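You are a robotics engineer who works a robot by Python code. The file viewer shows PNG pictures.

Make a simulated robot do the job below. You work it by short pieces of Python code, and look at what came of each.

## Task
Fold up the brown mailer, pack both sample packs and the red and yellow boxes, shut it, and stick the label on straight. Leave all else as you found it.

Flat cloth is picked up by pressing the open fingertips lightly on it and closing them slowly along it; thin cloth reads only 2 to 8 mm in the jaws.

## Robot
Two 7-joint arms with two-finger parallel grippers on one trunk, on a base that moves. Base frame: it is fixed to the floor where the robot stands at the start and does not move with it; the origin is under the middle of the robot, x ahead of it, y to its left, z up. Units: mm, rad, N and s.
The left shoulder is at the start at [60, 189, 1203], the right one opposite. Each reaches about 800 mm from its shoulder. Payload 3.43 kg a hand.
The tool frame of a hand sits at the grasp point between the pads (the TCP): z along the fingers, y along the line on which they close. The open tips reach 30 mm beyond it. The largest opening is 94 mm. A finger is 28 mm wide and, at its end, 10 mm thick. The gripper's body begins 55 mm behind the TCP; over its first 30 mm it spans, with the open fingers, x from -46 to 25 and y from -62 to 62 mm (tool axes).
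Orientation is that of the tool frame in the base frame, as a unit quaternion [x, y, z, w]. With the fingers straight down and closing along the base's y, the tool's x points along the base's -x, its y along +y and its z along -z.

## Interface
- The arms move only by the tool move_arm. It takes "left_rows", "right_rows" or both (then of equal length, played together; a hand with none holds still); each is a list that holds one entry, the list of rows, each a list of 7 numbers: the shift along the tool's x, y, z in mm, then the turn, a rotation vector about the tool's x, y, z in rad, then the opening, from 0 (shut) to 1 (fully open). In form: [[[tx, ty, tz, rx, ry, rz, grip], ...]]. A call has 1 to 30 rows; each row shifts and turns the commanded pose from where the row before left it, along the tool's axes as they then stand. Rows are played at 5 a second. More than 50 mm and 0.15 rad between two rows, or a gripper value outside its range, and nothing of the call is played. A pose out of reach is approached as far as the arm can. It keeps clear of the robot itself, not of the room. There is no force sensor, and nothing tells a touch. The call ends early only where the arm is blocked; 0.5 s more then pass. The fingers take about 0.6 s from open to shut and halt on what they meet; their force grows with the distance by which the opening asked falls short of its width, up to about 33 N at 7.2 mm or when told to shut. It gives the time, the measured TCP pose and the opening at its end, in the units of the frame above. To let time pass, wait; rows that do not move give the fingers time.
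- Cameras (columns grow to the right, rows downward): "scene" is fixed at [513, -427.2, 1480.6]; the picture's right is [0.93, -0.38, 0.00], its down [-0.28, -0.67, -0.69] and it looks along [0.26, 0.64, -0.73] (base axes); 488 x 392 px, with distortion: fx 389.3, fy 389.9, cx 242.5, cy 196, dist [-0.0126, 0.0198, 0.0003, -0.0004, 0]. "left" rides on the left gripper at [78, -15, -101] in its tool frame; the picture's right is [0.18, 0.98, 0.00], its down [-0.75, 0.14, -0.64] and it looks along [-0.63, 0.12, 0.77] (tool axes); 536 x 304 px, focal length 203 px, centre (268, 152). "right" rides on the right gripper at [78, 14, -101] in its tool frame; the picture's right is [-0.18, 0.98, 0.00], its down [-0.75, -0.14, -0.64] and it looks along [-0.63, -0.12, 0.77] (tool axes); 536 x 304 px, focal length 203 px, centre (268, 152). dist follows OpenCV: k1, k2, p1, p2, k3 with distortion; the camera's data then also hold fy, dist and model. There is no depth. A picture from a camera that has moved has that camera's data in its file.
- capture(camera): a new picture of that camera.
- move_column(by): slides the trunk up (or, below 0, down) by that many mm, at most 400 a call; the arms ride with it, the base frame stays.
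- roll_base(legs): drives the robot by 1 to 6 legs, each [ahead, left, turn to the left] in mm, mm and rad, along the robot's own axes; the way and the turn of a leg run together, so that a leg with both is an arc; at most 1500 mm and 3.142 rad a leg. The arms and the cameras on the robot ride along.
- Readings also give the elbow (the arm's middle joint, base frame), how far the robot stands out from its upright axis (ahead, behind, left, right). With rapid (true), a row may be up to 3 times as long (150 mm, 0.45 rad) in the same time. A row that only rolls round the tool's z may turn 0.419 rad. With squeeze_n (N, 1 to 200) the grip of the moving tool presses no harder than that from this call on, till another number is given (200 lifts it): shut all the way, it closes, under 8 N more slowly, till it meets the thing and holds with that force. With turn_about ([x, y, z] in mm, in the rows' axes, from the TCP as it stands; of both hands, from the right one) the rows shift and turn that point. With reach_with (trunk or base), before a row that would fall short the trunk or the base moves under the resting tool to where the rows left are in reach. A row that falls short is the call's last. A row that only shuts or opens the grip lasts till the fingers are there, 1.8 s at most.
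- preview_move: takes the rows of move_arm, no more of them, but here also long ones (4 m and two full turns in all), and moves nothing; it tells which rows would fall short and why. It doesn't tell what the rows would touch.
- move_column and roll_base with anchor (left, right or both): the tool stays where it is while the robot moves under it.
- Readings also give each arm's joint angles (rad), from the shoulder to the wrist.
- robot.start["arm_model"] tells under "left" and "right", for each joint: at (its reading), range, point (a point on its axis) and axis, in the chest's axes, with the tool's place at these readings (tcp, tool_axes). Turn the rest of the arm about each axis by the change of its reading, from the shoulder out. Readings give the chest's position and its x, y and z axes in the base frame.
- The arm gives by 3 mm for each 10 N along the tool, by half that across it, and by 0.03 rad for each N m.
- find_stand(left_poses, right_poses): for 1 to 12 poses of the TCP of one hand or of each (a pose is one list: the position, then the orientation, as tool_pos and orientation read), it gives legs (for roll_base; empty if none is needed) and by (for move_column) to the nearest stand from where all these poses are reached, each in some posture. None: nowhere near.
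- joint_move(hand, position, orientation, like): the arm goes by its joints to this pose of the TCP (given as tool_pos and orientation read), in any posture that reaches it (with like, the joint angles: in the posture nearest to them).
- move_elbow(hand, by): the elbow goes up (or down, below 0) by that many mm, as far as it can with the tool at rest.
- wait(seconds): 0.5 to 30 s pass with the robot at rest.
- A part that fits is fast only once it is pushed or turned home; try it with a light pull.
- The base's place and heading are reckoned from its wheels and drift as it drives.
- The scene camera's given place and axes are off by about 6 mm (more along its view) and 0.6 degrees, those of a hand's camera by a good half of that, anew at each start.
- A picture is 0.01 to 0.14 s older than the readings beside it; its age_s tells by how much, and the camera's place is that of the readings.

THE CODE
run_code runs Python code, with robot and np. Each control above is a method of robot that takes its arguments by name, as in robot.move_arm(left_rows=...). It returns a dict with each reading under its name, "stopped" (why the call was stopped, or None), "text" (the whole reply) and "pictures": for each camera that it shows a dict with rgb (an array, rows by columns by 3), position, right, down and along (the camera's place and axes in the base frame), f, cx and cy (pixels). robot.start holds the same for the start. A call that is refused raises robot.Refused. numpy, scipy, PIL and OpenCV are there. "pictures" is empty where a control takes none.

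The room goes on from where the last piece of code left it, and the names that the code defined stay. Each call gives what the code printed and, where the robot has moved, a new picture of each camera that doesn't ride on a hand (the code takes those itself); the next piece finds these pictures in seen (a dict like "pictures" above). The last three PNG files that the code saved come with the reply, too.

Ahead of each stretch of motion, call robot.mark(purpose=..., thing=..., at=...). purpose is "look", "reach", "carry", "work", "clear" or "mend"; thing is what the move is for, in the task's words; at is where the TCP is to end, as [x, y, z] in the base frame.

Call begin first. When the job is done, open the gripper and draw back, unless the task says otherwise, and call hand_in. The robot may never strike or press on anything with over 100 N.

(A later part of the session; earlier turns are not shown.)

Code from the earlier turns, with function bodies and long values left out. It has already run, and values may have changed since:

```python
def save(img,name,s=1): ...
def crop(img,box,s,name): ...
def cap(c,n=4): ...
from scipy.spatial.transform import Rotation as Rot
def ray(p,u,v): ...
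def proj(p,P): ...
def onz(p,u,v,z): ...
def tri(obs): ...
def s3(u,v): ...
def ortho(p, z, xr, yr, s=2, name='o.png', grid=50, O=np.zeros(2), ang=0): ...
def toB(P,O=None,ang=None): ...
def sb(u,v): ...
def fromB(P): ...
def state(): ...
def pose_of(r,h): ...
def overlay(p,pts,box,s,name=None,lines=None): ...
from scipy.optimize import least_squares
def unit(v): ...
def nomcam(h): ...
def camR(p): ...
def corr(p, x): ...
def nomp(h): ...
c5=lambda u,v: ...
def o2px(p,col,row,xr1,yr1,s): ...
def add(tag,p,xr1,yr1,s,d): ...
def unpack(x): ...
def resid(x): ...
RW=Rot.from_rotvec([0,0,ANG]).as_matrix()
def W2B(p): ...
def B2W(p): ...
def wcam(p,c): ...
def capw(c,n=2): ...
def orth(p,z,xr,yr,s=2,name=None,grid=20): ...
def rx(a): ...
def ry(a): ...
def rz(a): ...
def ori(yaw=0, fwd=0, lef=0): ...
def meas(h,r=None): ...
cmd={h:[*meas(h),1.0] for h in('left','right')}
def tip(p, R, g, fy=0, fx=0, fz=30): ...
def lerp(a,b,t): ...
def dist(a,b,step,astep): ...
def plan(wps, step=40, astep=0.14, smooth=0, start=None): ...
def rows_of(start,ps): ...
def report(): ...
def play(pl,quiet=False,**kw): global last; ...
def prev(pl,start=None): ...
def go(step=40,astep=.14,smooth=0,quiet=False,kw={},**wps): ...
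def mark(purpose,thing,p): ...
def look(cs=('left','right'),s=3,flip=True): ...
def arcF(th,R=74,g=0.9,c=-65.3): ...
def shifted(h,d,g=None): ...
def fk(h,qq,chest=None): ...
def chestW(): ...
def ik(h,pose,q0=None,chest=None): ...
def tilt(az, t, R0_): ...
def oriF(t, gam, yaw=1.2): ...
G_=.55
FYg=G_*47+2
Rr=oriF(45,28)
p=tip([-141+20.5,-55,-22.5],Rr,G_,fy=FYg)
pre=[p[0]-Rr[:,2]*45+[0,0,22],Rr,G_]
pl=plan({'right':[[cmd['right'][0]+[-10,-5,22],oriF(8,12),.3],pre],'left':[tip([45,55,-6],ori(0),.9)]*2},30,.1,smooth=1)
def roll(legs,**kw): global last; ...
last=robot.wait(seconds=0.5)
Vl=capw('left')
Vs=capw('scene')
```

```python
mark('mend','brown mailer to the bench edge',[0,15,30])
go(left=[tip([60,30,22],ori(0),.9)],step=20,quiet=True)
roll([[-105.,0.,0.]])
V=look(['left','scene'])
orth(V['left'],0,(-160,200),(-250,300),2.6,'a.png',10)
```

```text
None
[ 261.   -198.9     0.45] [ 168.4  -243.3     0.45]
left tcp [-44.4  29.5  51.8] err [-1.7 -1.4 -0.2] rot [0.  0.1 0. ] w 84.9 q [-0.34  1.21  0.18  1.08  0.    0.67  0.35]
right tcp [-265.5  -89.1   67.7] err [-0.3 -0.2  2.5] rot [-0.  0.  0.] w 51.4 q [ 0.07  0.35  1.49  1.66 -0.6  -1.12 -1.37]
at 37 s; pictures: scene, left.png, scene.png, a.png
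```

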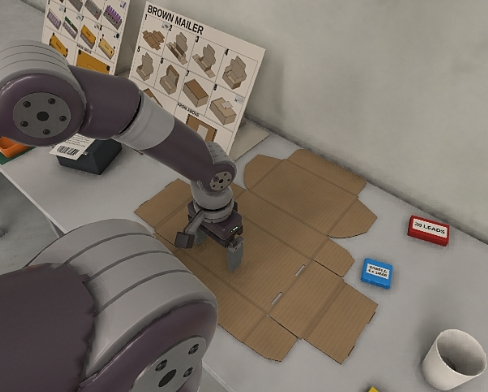

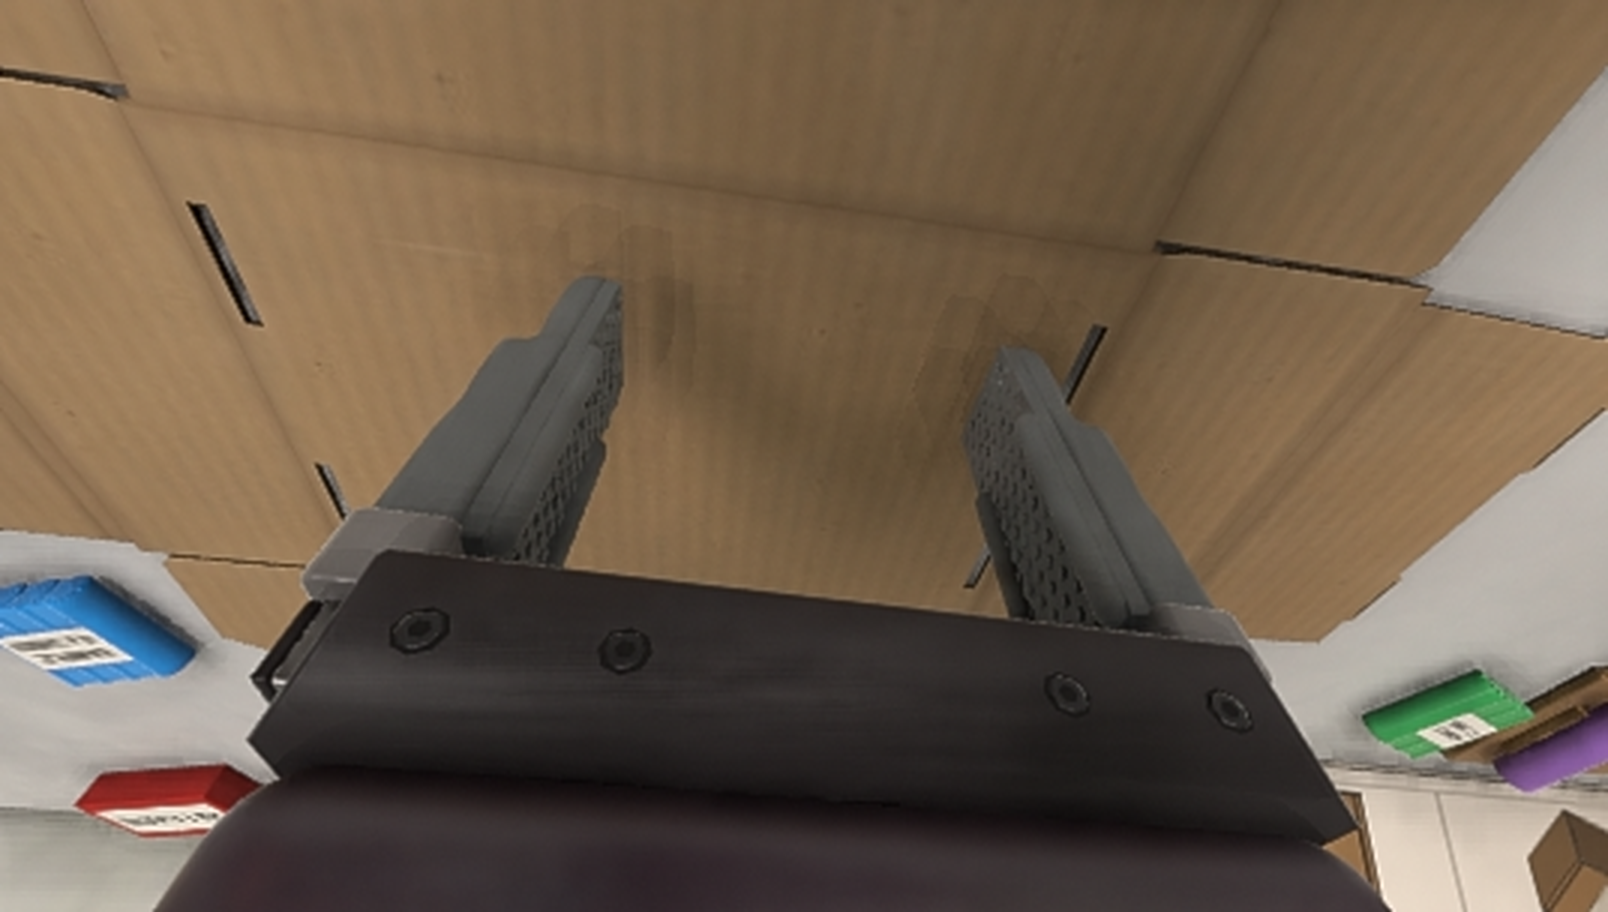

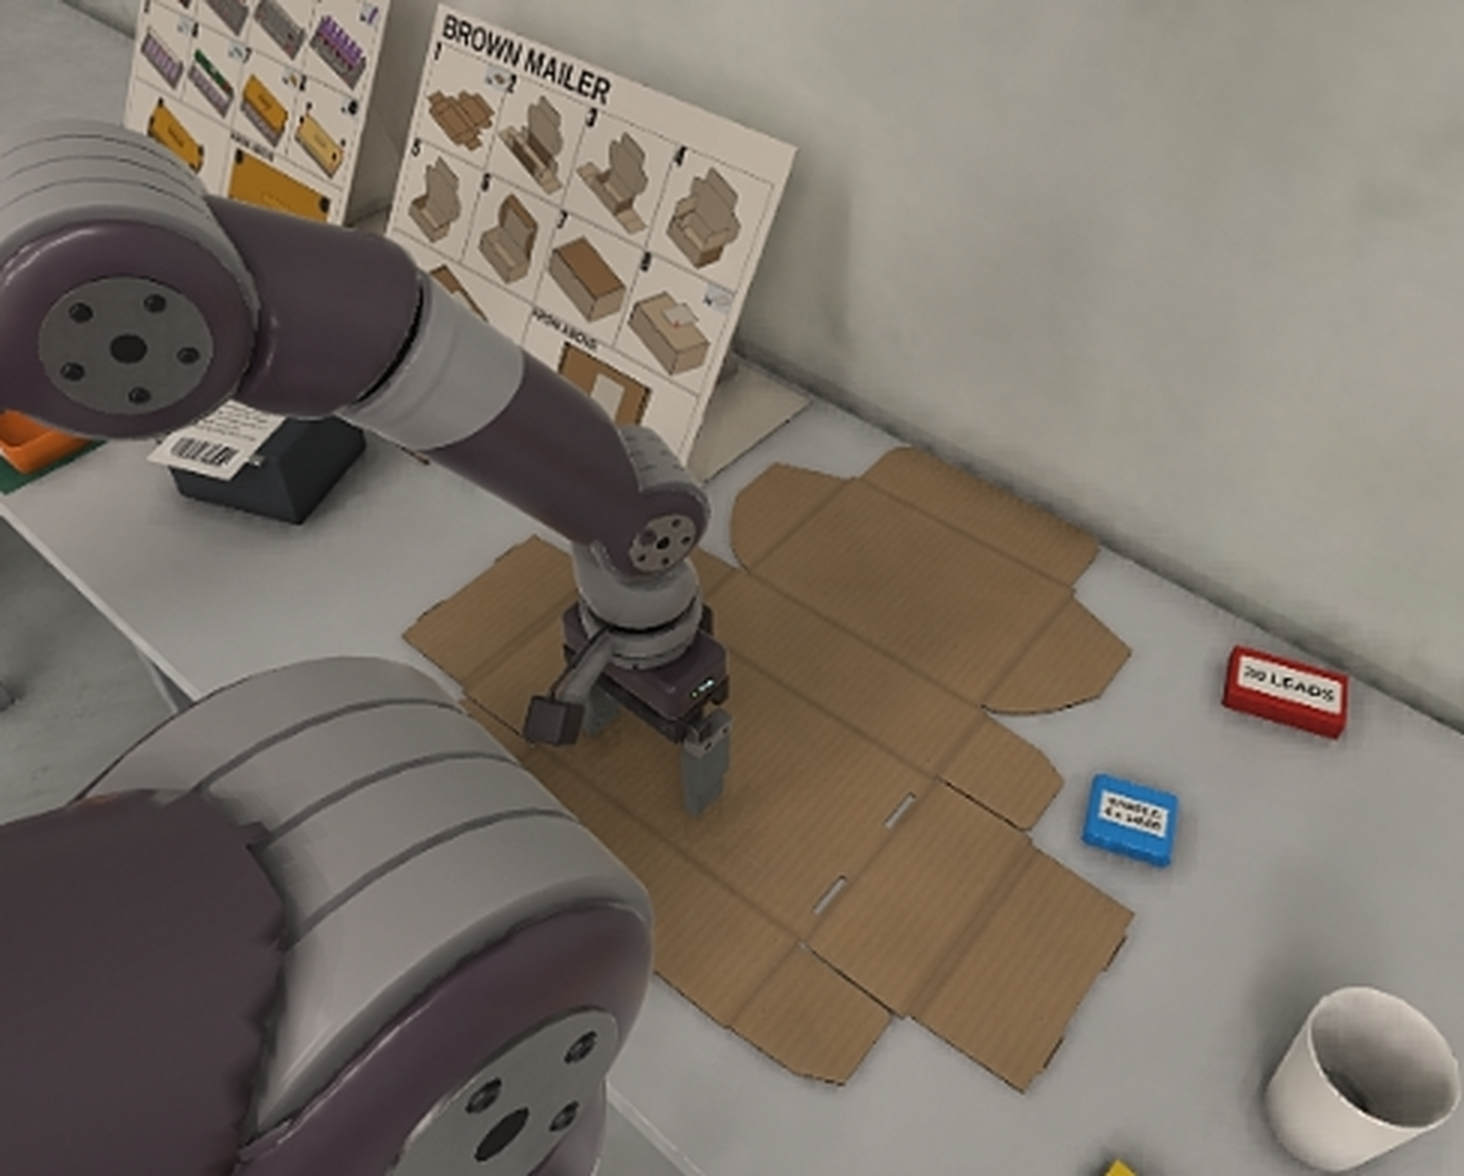

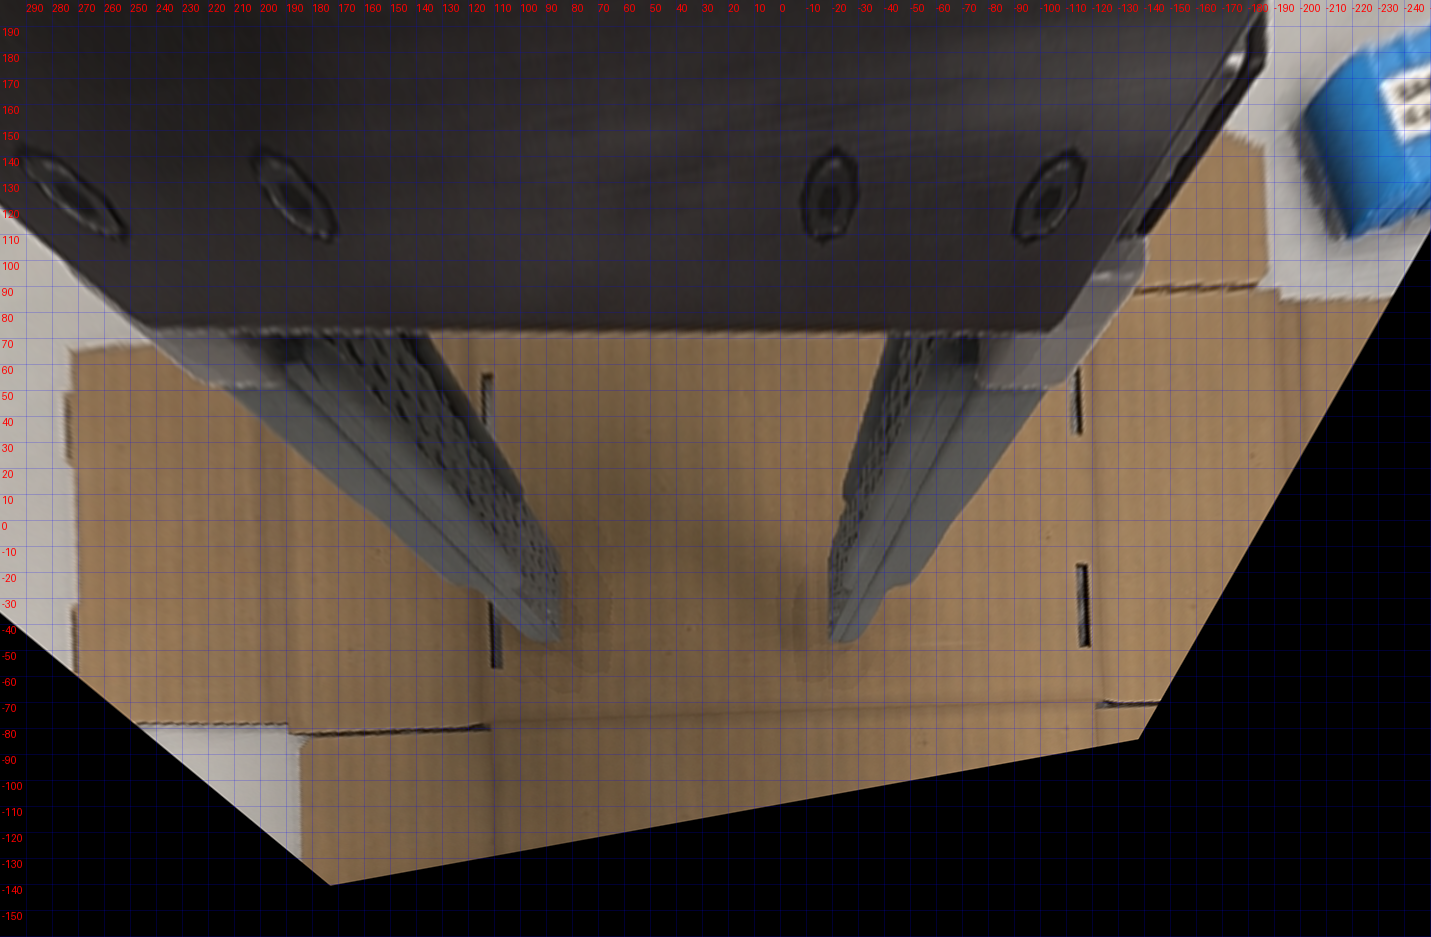

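```python
mark('reach','brown mailer',[-10,25,30])
pl=plan({'left':[tip([-10,25,12],ori(2.1),.9),tip([-10,25,-3],ori(2.1),.9)]},14)
prev(pl); play(pl)
mark('carry','brown mailer to the bench edge',[-130,25,30])
go(left=[tip([-45,25,-3],ori(1.4),.9)],step=9)
Vs=capw('scene'); orth(Vs,0,(-240,400),(-340,300),1.8,'b.png',20)
```

```text
4 rows: every row is in reach
left tcp [-11.9  24.1  29.8] err [-1.9 -0.9  2.8] rot [0.  0.  0.1] w 84.9 q [-0.33  1.44  0.07  0.81  0.    0.82  0.38]
right tcp [-268.1  -88.8   67.6] err [-2.9  0.1  2.4] rot [ 0.  -0.3  0. ] w 51.4 q [ 0.07  0.35  1.49  1.66 -0.6  -1.12 -1.37]
left tcp [-44.7  24.2  29.8] err [ 0.3 -0.8  2.8] rot [-0.  -0.1  0.2] w 84.8 q [-0.36  1.27  0.18  1.02 -0.    0.66  0.39]
right tcp [-267.8  -89.1   67.4] err [-2.5 -0.2  2.2] rot [ 0.  -0.1  0.1] w 51.4 q [ 0.07  0.35  1.49  1.66 -0.6  -1.12 -1.37]
at 40 s; pictures: scene, b.png
```

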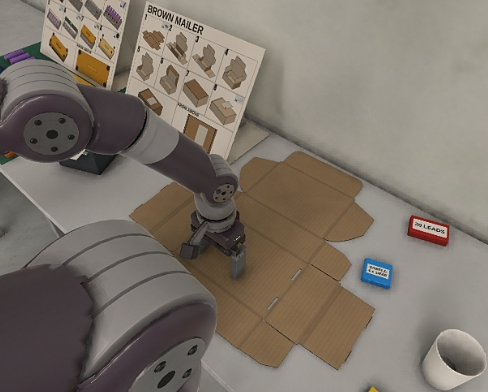

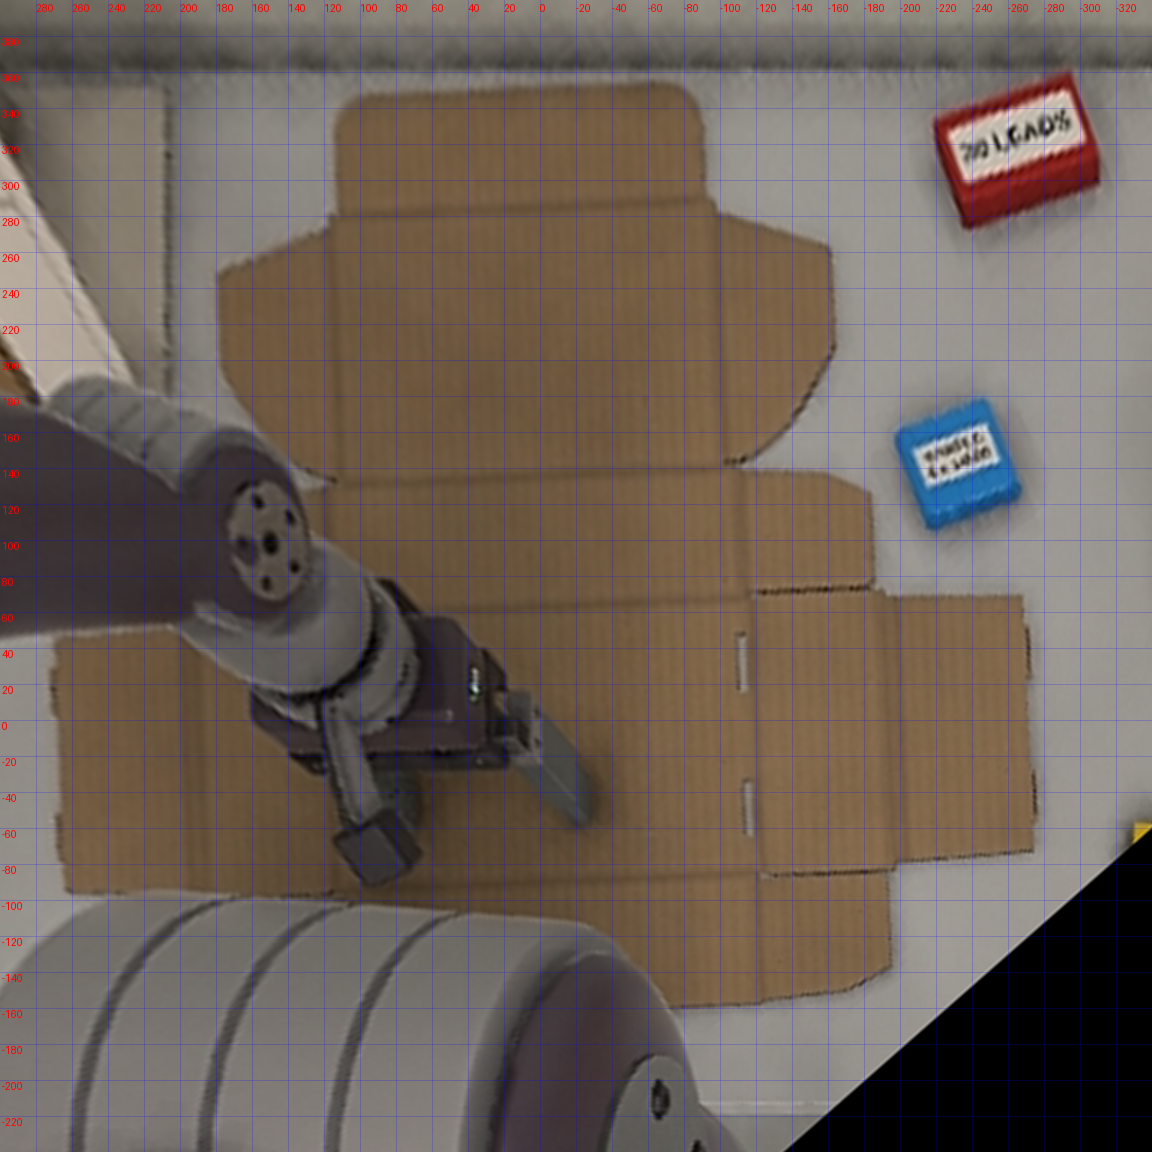

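```python
def shoulder(h): return fk(h,last[h+'_joint angles'])[2][1]
def azto(h,p): d=np.array(p[:2])-shoulder(h)[:2]; return np.degrees(np.arctan2(d[1],d[0]))
def inplane(h,p,t,yaw): return tilt(azto(h,p),t,ori(yaw))
print(shoulder('left'),shoulder('right'))
def hookL(u,z): return tip([u,232,z],ori(0,14),0.0,fx=14)
def hookR(u,z): return tip([u,-232,z],inplane('right',[60,-232],14,90),0.0,fy=8)
wl=[tip([-40,50,25],ori(0,3),.7),tip([20,170,40],ori(0,10),.2),hookL(60,25),hookL(59,8)]
wr=[[np.array([-190,-150,85.]),inplane('right',[-190,-150],42,90),.4],[np.array([-30,-215,75.]),inplane('right',[-30,-215],22,90),.1],hookR(77,25),hookR(76,8)]
pl=plan({'left':wl,'right':wr},40,.14,smooth=1)
prev(pl)
qq=None
for p in pl['right']:
    qq,e=ik('right',p,qq); print(qq.round(2),round(e,1))
```

```text
[-521.319  201.822  396.419] [-523.406 -175.883  396.23 ]
11 rows: every row is in reach
[ 0.01  0.3   1.45  1.68 -0.42 -1.05 -1.37] 0.0
[-0.03  0.27  1.41  1.69 -0.25 -0.97 -1.4 ] 0.0
[-0.04  0.27  1.34  1.66 -0.13 -0.84 -1.45] 0.0
[-0.02  0.31  1.25  1.59 -0.07 -0.66 -1.5 ] 0.0
[ 0.01  0.38  1.15  1.5  -0.06 -0.47 -1.52] 0.0
[ 0.04  0.48  1.03  1.38 -0.09 -0.26 -1.52] 0.0
[ 0.06  0.63  0.87  1.28 -0.18 -0.08 -1.45] 0.0
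[ 0.07  0.77  0.76  1.11  0.04  0.12 -1.69] 0.0
[ 0.08  0.95  0.61  0.94 -0.    0.32 -1.66] 0.0
[ 0.08  1.18  0.42  0.73 -0.    0.53 -1.66] 0.0
[ 0.09  1.45  0.21  0.53 -0.    0.71 -1.66] 0.0
at 40 s; pictures: scene
```

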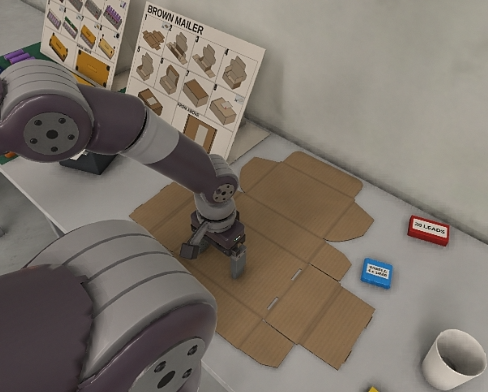

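```python
wl[0]=tip([-45,30,28],ori(1,2),.85)
mark('reach','brown mailer rear edges',hookR(76,-2)[0])
play(plan({'left':wl,'right':wr},40,.14,smooth=1))
V=look(['left','right'])
```

```text
left tcp [ 62.8 231.6  39.3] err [-2.6 -0.4 -1.2] rot [0.1 0.1 0.1] w 0.0 q [ 0.06  1.37  0.13  0.85  0.02  0.55 -0.07]
right tcp [  75.4 -233.5   40.8] err [-1.1 -2.2  1.8] rot [ 0.1  0.  -0.1] w 0.1 q [ 0.09  1.59 -0.22  0.92  0.    0.62 -1.67]
at 43 s; pictures: scene, left.png, right.png
```

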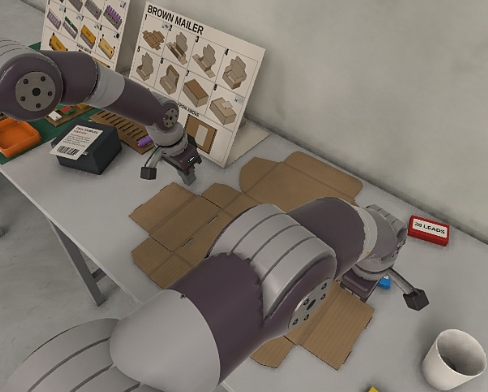

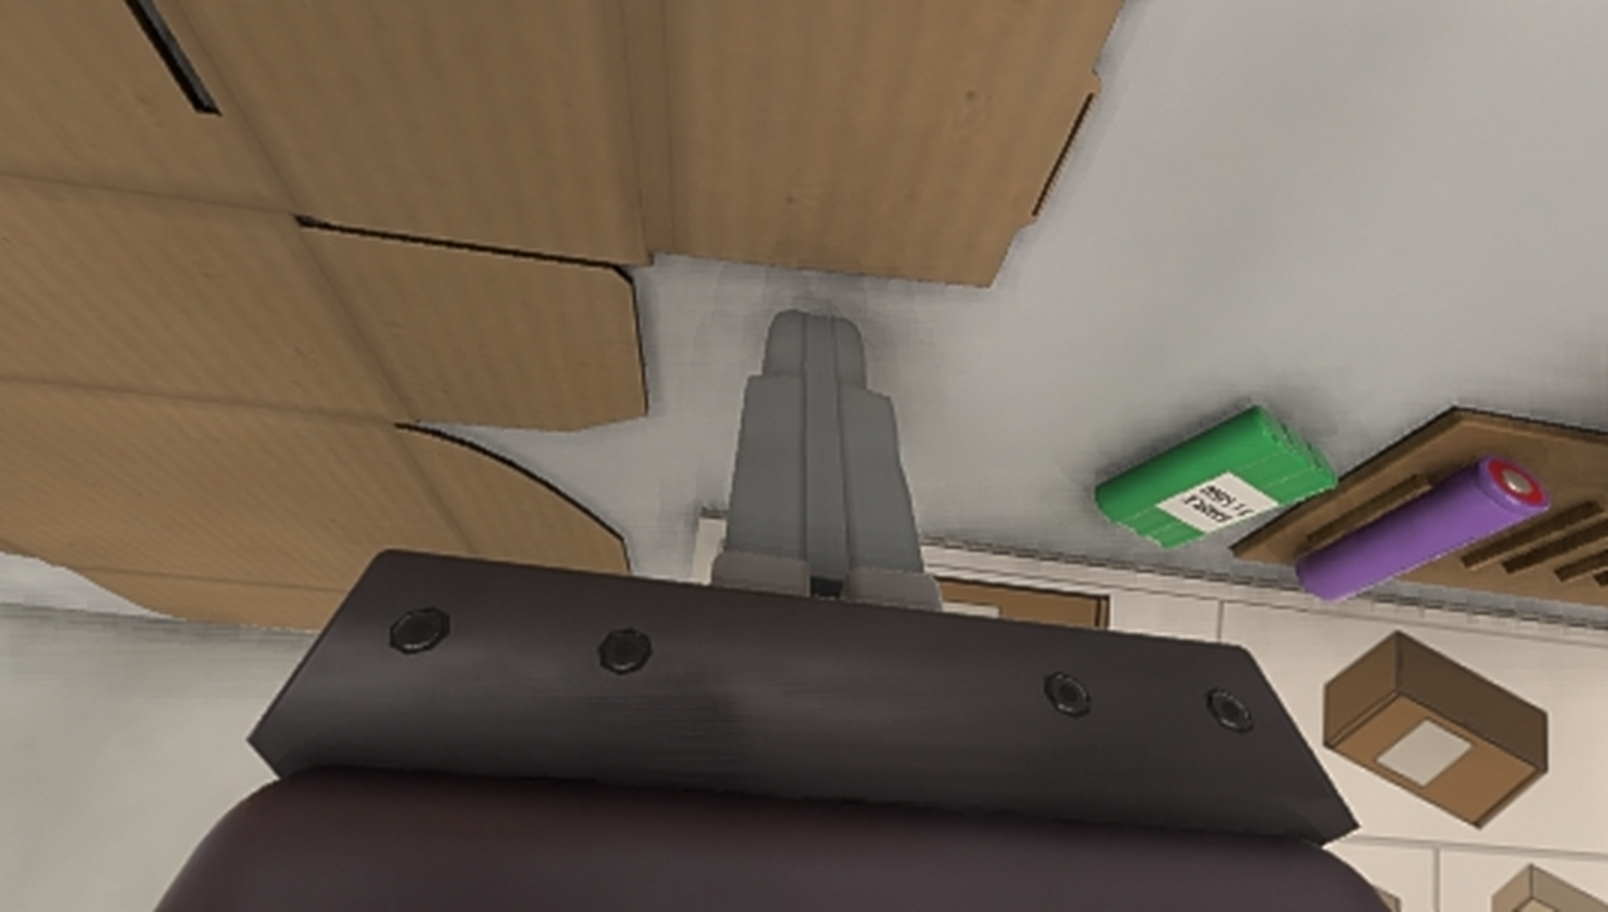

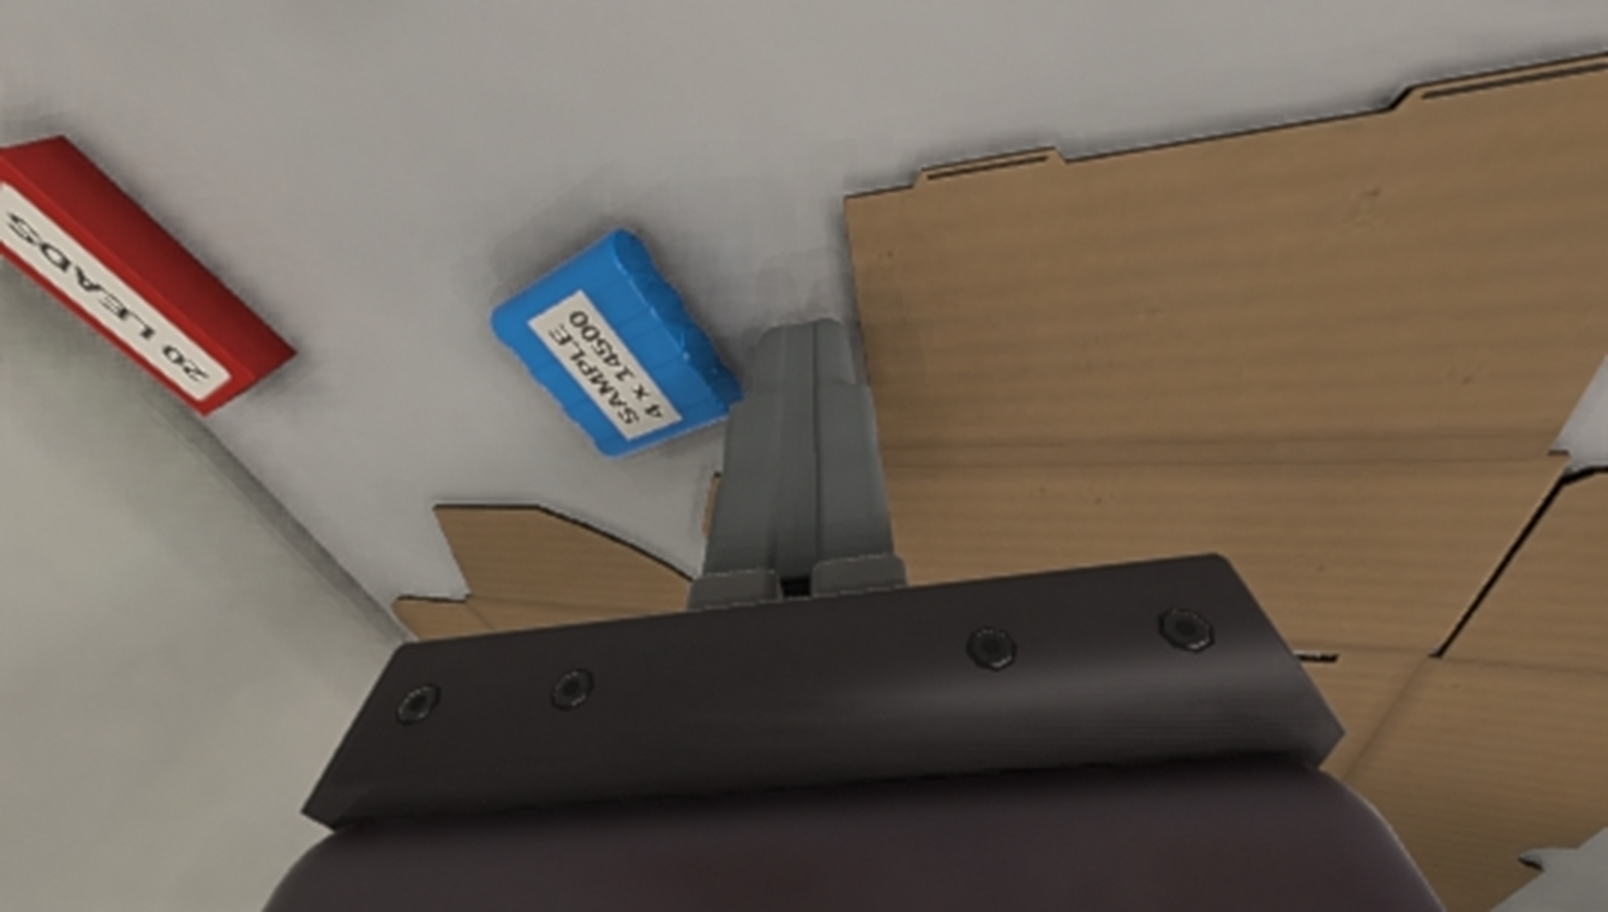

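```python
mark('carry','brown mailer to the bench edge',hookR(-37,-4)[0])
go(left=[hookL(59,-2.8)],right=[hookR(76,-5.3)],step=8)
go(left=[hookL(48,-3),hookL(-37,-3.5)],right=[hookR(62,-5.3),hookR(-36,-5.3)],step=12)
V=look(['left','right'])
Vs=capw('scene'); orth(Vs,0,(-280,360),(-340,300),1.8,'b.png',20)
```

```text
left tcp [ 63.6 229.7  29.3] err [-1.7 -2.3 -0.4] rot [0.2 0.  0.1] w 0.0 q [ 0.06  1.4   0.12  0.82  0.02  0.55 -0.07]
right tcp [  73.3 -232.8   29. ] err [-3.2 -1.5  3.3] rot [ 0.1 -0.1 -0.1] w 0.1 q [ 0.09  1.62 -0.22  0.88  0.    0.61 -1.67]
left tcp [-32.  230.8  29. ] err [-1.4 -1.2  0. ] rot [0.1 0.1 0.1] w 0.0 q [ 0.07  1.04  0.41  1.29  0.09  0.17 -0.15]
right tcp [ -38.2 -230.5   29.3] err [-2.7  0.8  3.6] rot [ 0.2  0.  -0.1] w 0.1 q [ 0.11  1.23  0.    1.56  0.06  0.11 -1.75]
at 48 s; pictures: scene, left.png, right.png, b.png
```

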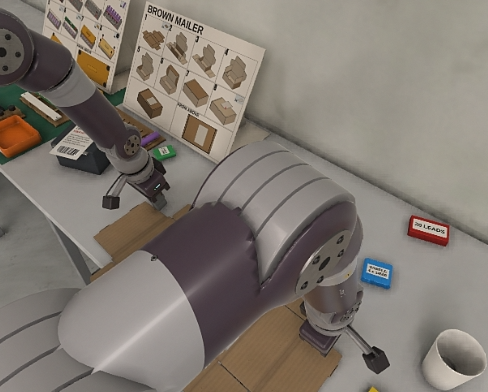

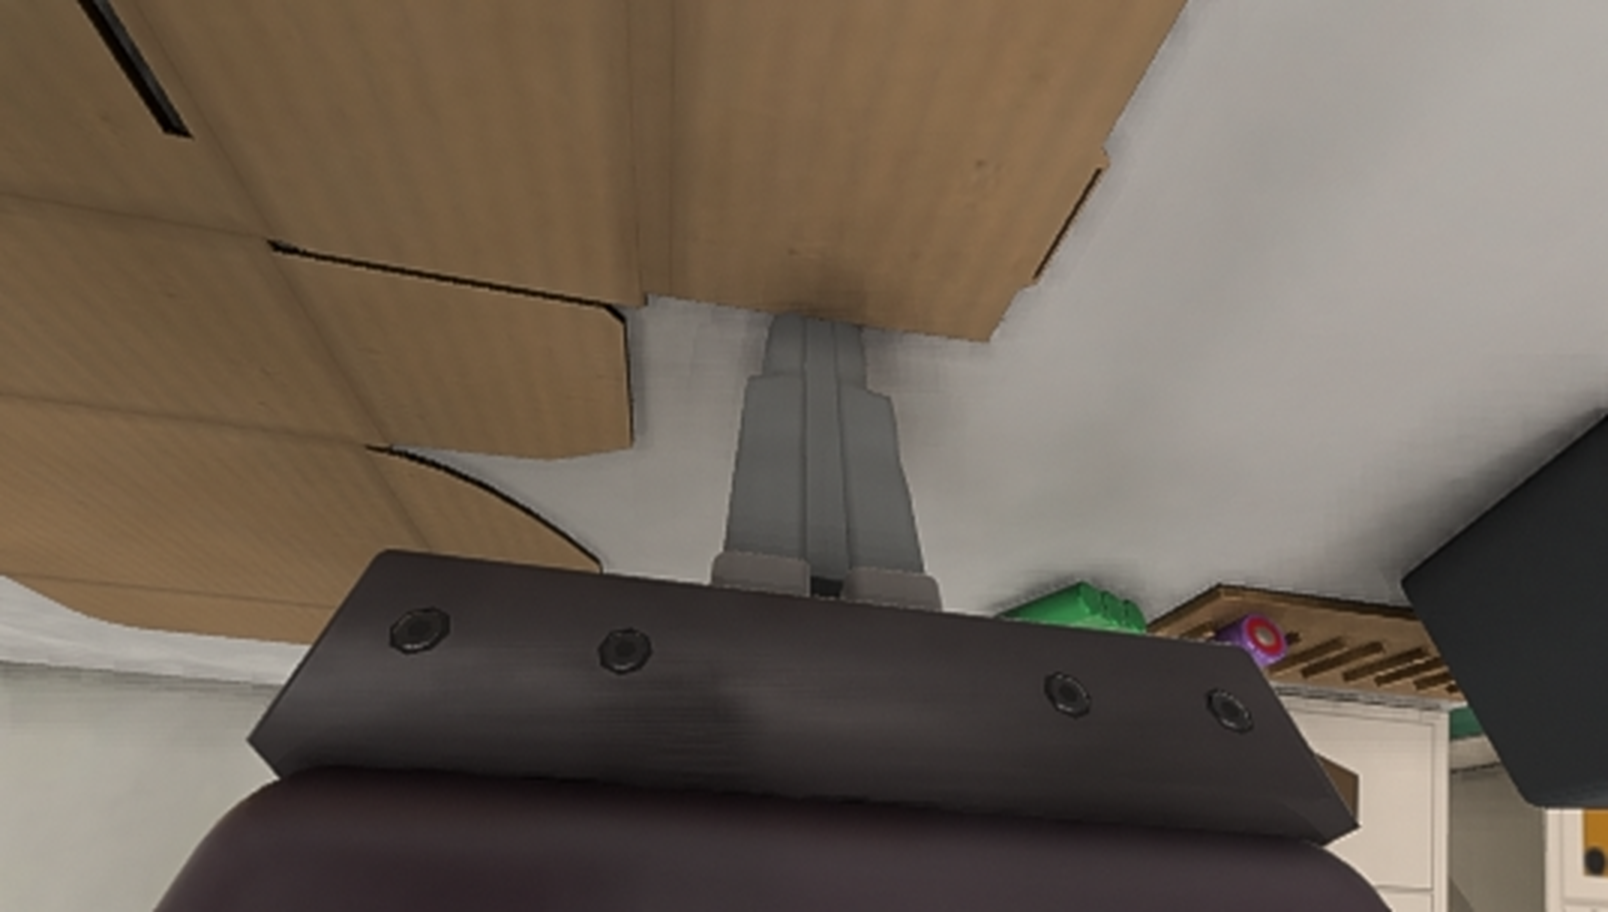

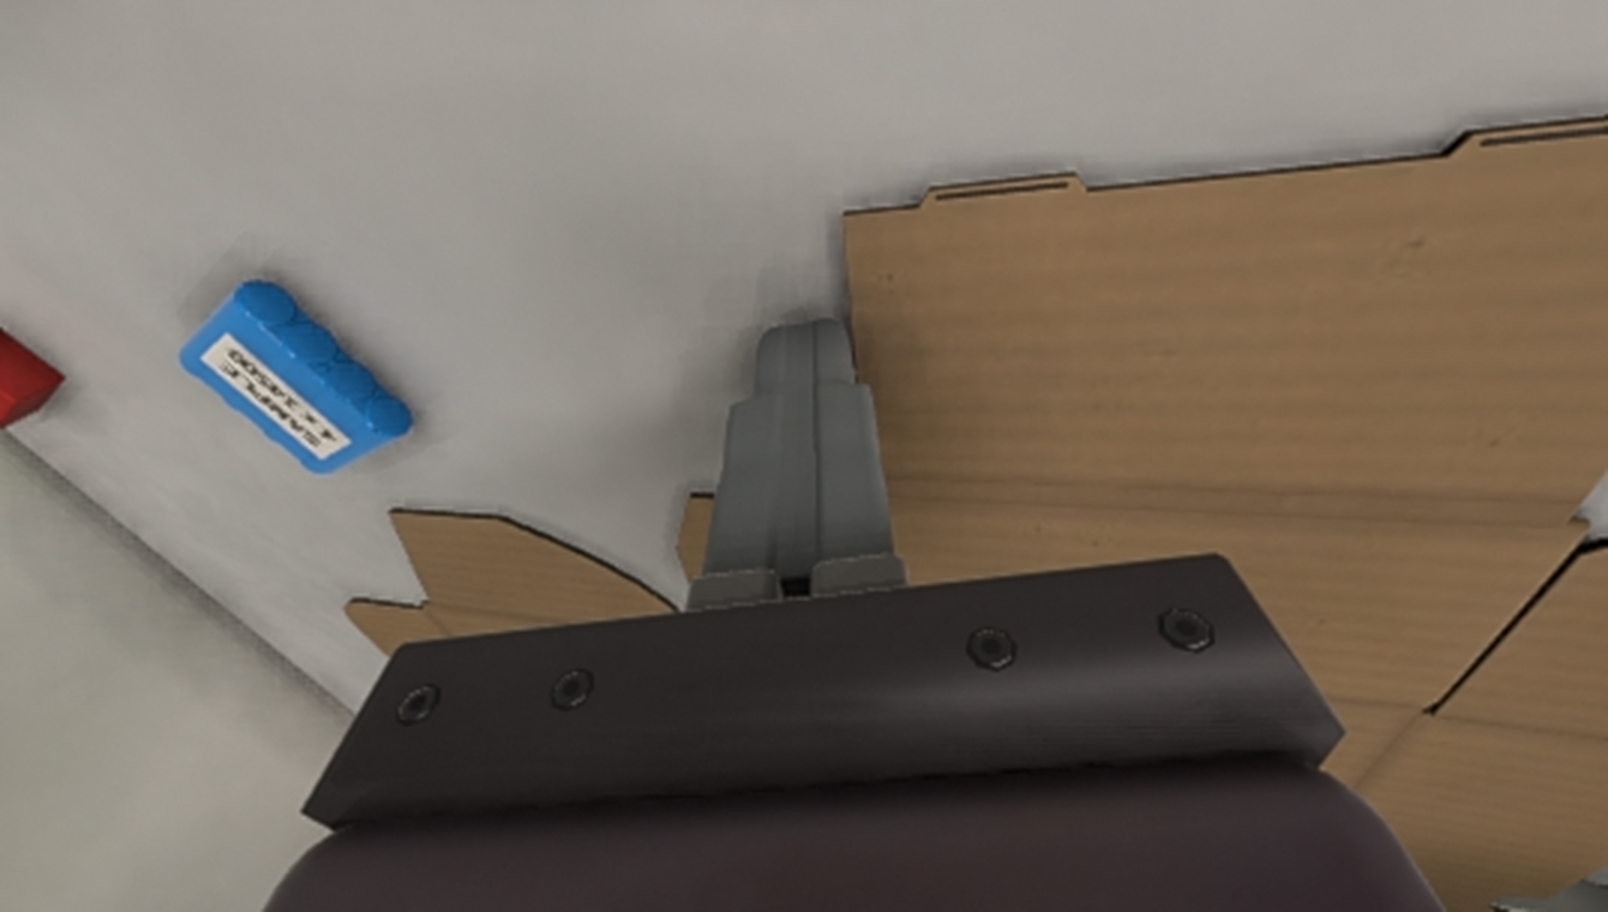

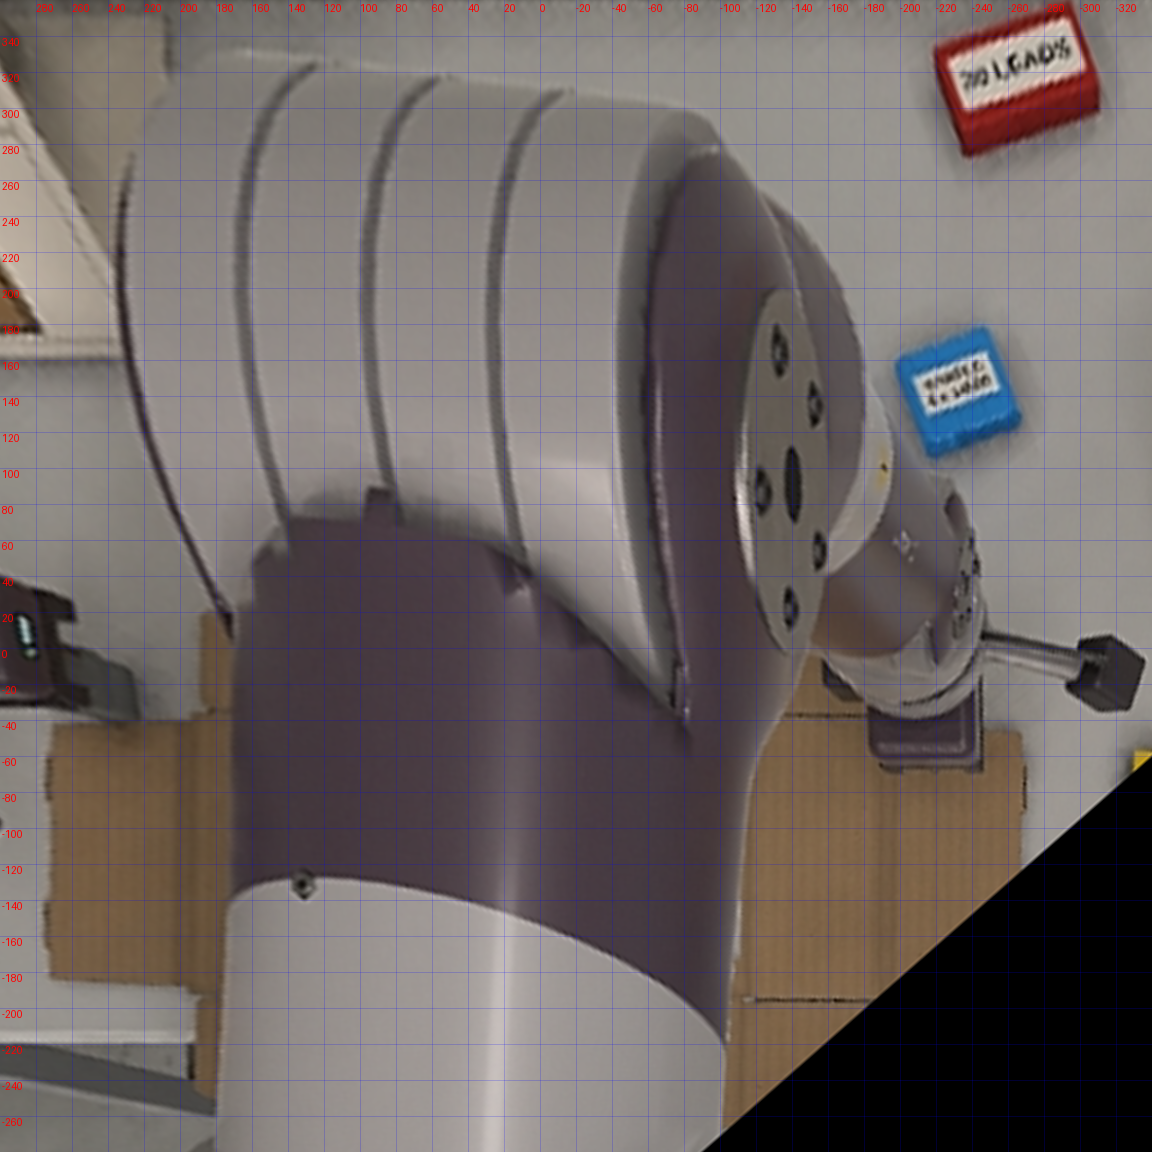

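```python
def hingeT(p,ax,a):
    Rm=Rot.from_rotvec(np.array(ax,float)*np.radians(a)).as_matrix(); T=np.eye(4); T[:3,:3]=Rm; T[:3,3]=np.array(p,float)-Rm@np.array(p,float); return T
BOX=dict(u=-114.,v=2.,z=0.,yaw=-0.4,roll=0,pitch=0,front=0,back=0,lid=0,tuck=0,feL=0,feR=0,beL=0,beR=0,flL=0,flR=0,outL=0,outR=0,spL=0,spR=0,inL=0,inR=0)
def frames(b):
    T0=np.eye(4); T0[:3,:3]=rz(b['yaw'])@rx(b['roll'])@ry(b['pitch']); T0[:3,3]=[b['u'],b['v'],b['z']]
    F={'bot':T0}; z=-.8
    F['front']=T0@hingeT([-75.8,0,z],[0,1,0],b['front']); F['back']=T0@hingeT([75.8,0,z],[0,-1,0],b['back'])
    F['lid']=F['back']@hingeT([148.5,0,z],[0,-1,0],b['lid']); F['tuck']=F['lid']@hingeT([297,0,z],[0,-1,0],b['tuck'])
    for k,s in(('L',1),('R',-1)):
        F['fe'+k]=F['front']@hingeT([0,115*s,z],[s,0,0],b['fe'+k]); F['be'+k]=F['back']@hingeT([0,115*s,z],[s,0,0],b['be'+k])
        F['fl'+k]=F['lid']@hingeT([0,107*s,z],[s,0,0],b['fl'+k])
        F['out'+k]=T0@hingeT([0,118*s,z],[s,0,0],b['out'+k]); F['sp'+k]=F['out'+k]@hingeT([0,191.5*s,z],[s,0,0],b['sp'+k]); F['in'+k]=F['sp'+k]@hingeT([0,198*s,z],[s,0,0],b['in'+k])
    return F
OUT={'bot':[[(-75.8,-118),(75.8,-118),(75.8,118),(-75.8,118)]]+[[(a*25,s*109.5),(a*56,s*109.5),(a*56,s*114),(a*25,s*114)] for a in(1,-1) for s in(1,-1)],
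 'front':[[(-75.8,-115),(-149,-115),(-149,-10.5),(-142,-7.5),(-138.8,0),(-142,7.5),(-149,10.5),(-149,115),(-75.8,115)]],'back':[[(75.8,-115),(148.5,-115),(148.5,115),(75.8,115)]],
 'lid':[[(148.5,-107),(297,-107),(297,107),(148.5,107)]],'tuck':[[(297,-103),(345,-103),(358,-97),(364,-84),(364,84),(358,97),(345,103),(297,103)]]}
for k,s in(('L',1),('R',-1)):
    e=[(79,115),(79,183),(83,187),(131,187),(143,163),(146.5,115)]
    OUT['fe'+k]=[[(-u,v*s) for u,v in e]]; OUT['be'+k]=[[(u,v*s) for u,v in e]]
    OUT['fl'+k]=[[(u,v*s) for u,v in[(151,107),(153,118),(162,133),(183,152),(212,170),(269,170),(291,107)]]]
    OUT['out'+k]=[[(-77.5,118*s),(-77.5,191.5*s),(77.5,191.5*s),(77.5,118*s)]]; OUT['sp'+k]=[[(-74.5,191.5*s),(-74.5,198*s),(74.5,198*s),(74.5,191.5*s)]]
    OUT['in'+k]=[[(u,v*s) for u,v in[(-74.5,198),(-70.6,268.5),(-55,268.5),(-53,271.5),(-28,271.5),(-26,268.5),(26,268.5),(28,271.5),(53,271.5),(55,268.5),(70.6,268.5),(74.5,198)]]]
def pt(b,panel,u,v,z=0,F=None): return ((F or frames(b))[panel]@[u,v,z,1])[:3]
def draw(p,b=None,name=None,s=3,only=None,pts=None,box=None):
    b=b or BOX; F=frames(b); lines=[]
    for k,pls in OUT.items():
        if only and k not in only: continue
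        for pl_ in pls:
            P=np.array([pt(b,k,u,v,0,F) for u,v in pl_+pl_[:1]])
            for i in range(len(P)-1):
                seg=P[i]+np.linspace(0,1,8)[:,None]*(P[i+1]-P[i]); ok=((seg-p['position'])@p['along'])>15
                if ok.sum()>1: lines.append(seg[ok])
    H_,W_=p['rgb'].shape[:2]
    return overlay(p,pts,box or (0,0,W_,H_),s,name,lines)
def fitbox(obs,keys,b=None,prior=None):
    # obs: (picture, panel, u, v, col, row) in 3x pictures
    b=dict(b or BOX); x0=np.array([b[k] for k in keys],float)
    def f(x):
        b.update(zip(keys,x)); F=frames(b)
        return np.concatenate([proj(p,pt(b,pn,u,v,0,F))[0]-s3(c,r_) for p,pn,u,v,c,r_ in obs]+[(x-x0)/(prior or 100)])
    s_=least_squares(f,x0); b.update(zip(keys,map(float,s_.x))); print({k:round(b[k],1) for k in keys},'res px',s_.fun[:-len(keys)].round(1)); return b
BOX=fitbox([(V['left'],'inL',70.6,268.5,990,341),(V['left'],'outL',77.5,191.5,647,306),(V['left'],'bot',56,114,190,137),(V['left'],'beL',131,187,631,447),(V['right'],'inR',70.6,-268.5,845,212),(V['right'],'flR',269,-170,390,510),(V['right'],'outR',-77.5,-191.5,1590,521)],['u','v','yaw'])
draw(V['left'],name='a.png'); draw(V['right'],name='b.png')
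ue=pt(BOX,'front',-149,-55)[0]; print(ue)
Rr=oriF(45,28,BOX['yaw'])
ramp=lambda du,z,g=G_: tip([ue+du,-55,z],Rr,g,fy=g*47+2)
wr=[hookR(-30,25),[np.array([-150,-200,70.]),inplane('right',[-150,-200],22,90),.3],[np.array([-250,-120,62.]),oriF(38,18,0),.55],ramp(-10,4)]
wl=[hookL(-32,25),tip([-55,150,40],ori(0,4),.6),tip([-79,50,25],ori(0),.9),tip([-79,47,8],ori(0),.9)]
pl=plan({'left':wl,'right':wr},40,.14,smooth=1); prev(pl)
```

```text
{'u': -114.7, 'v': 1.3, 'yaw': -0.5} res px [-3.  -1.  -2.7 -0.8  1.1 -0.6 -0.4 -0.9  1.1  1.7  2.5  0.6 -1.9  0.8]
-264.1550694963668
9 rows: right hand would fall short: row 5, 6, 7, 8, 9 (row 5: joint 3, 7 at its end (1 is at the shoulder); short by 39.0 mm and 0.105 rad; another posture of the arm reaches the last pose; with reach_with the robot looks for a place from which the rows are in reach)
at 48 s; pictures: scene, a.png, b.png
```

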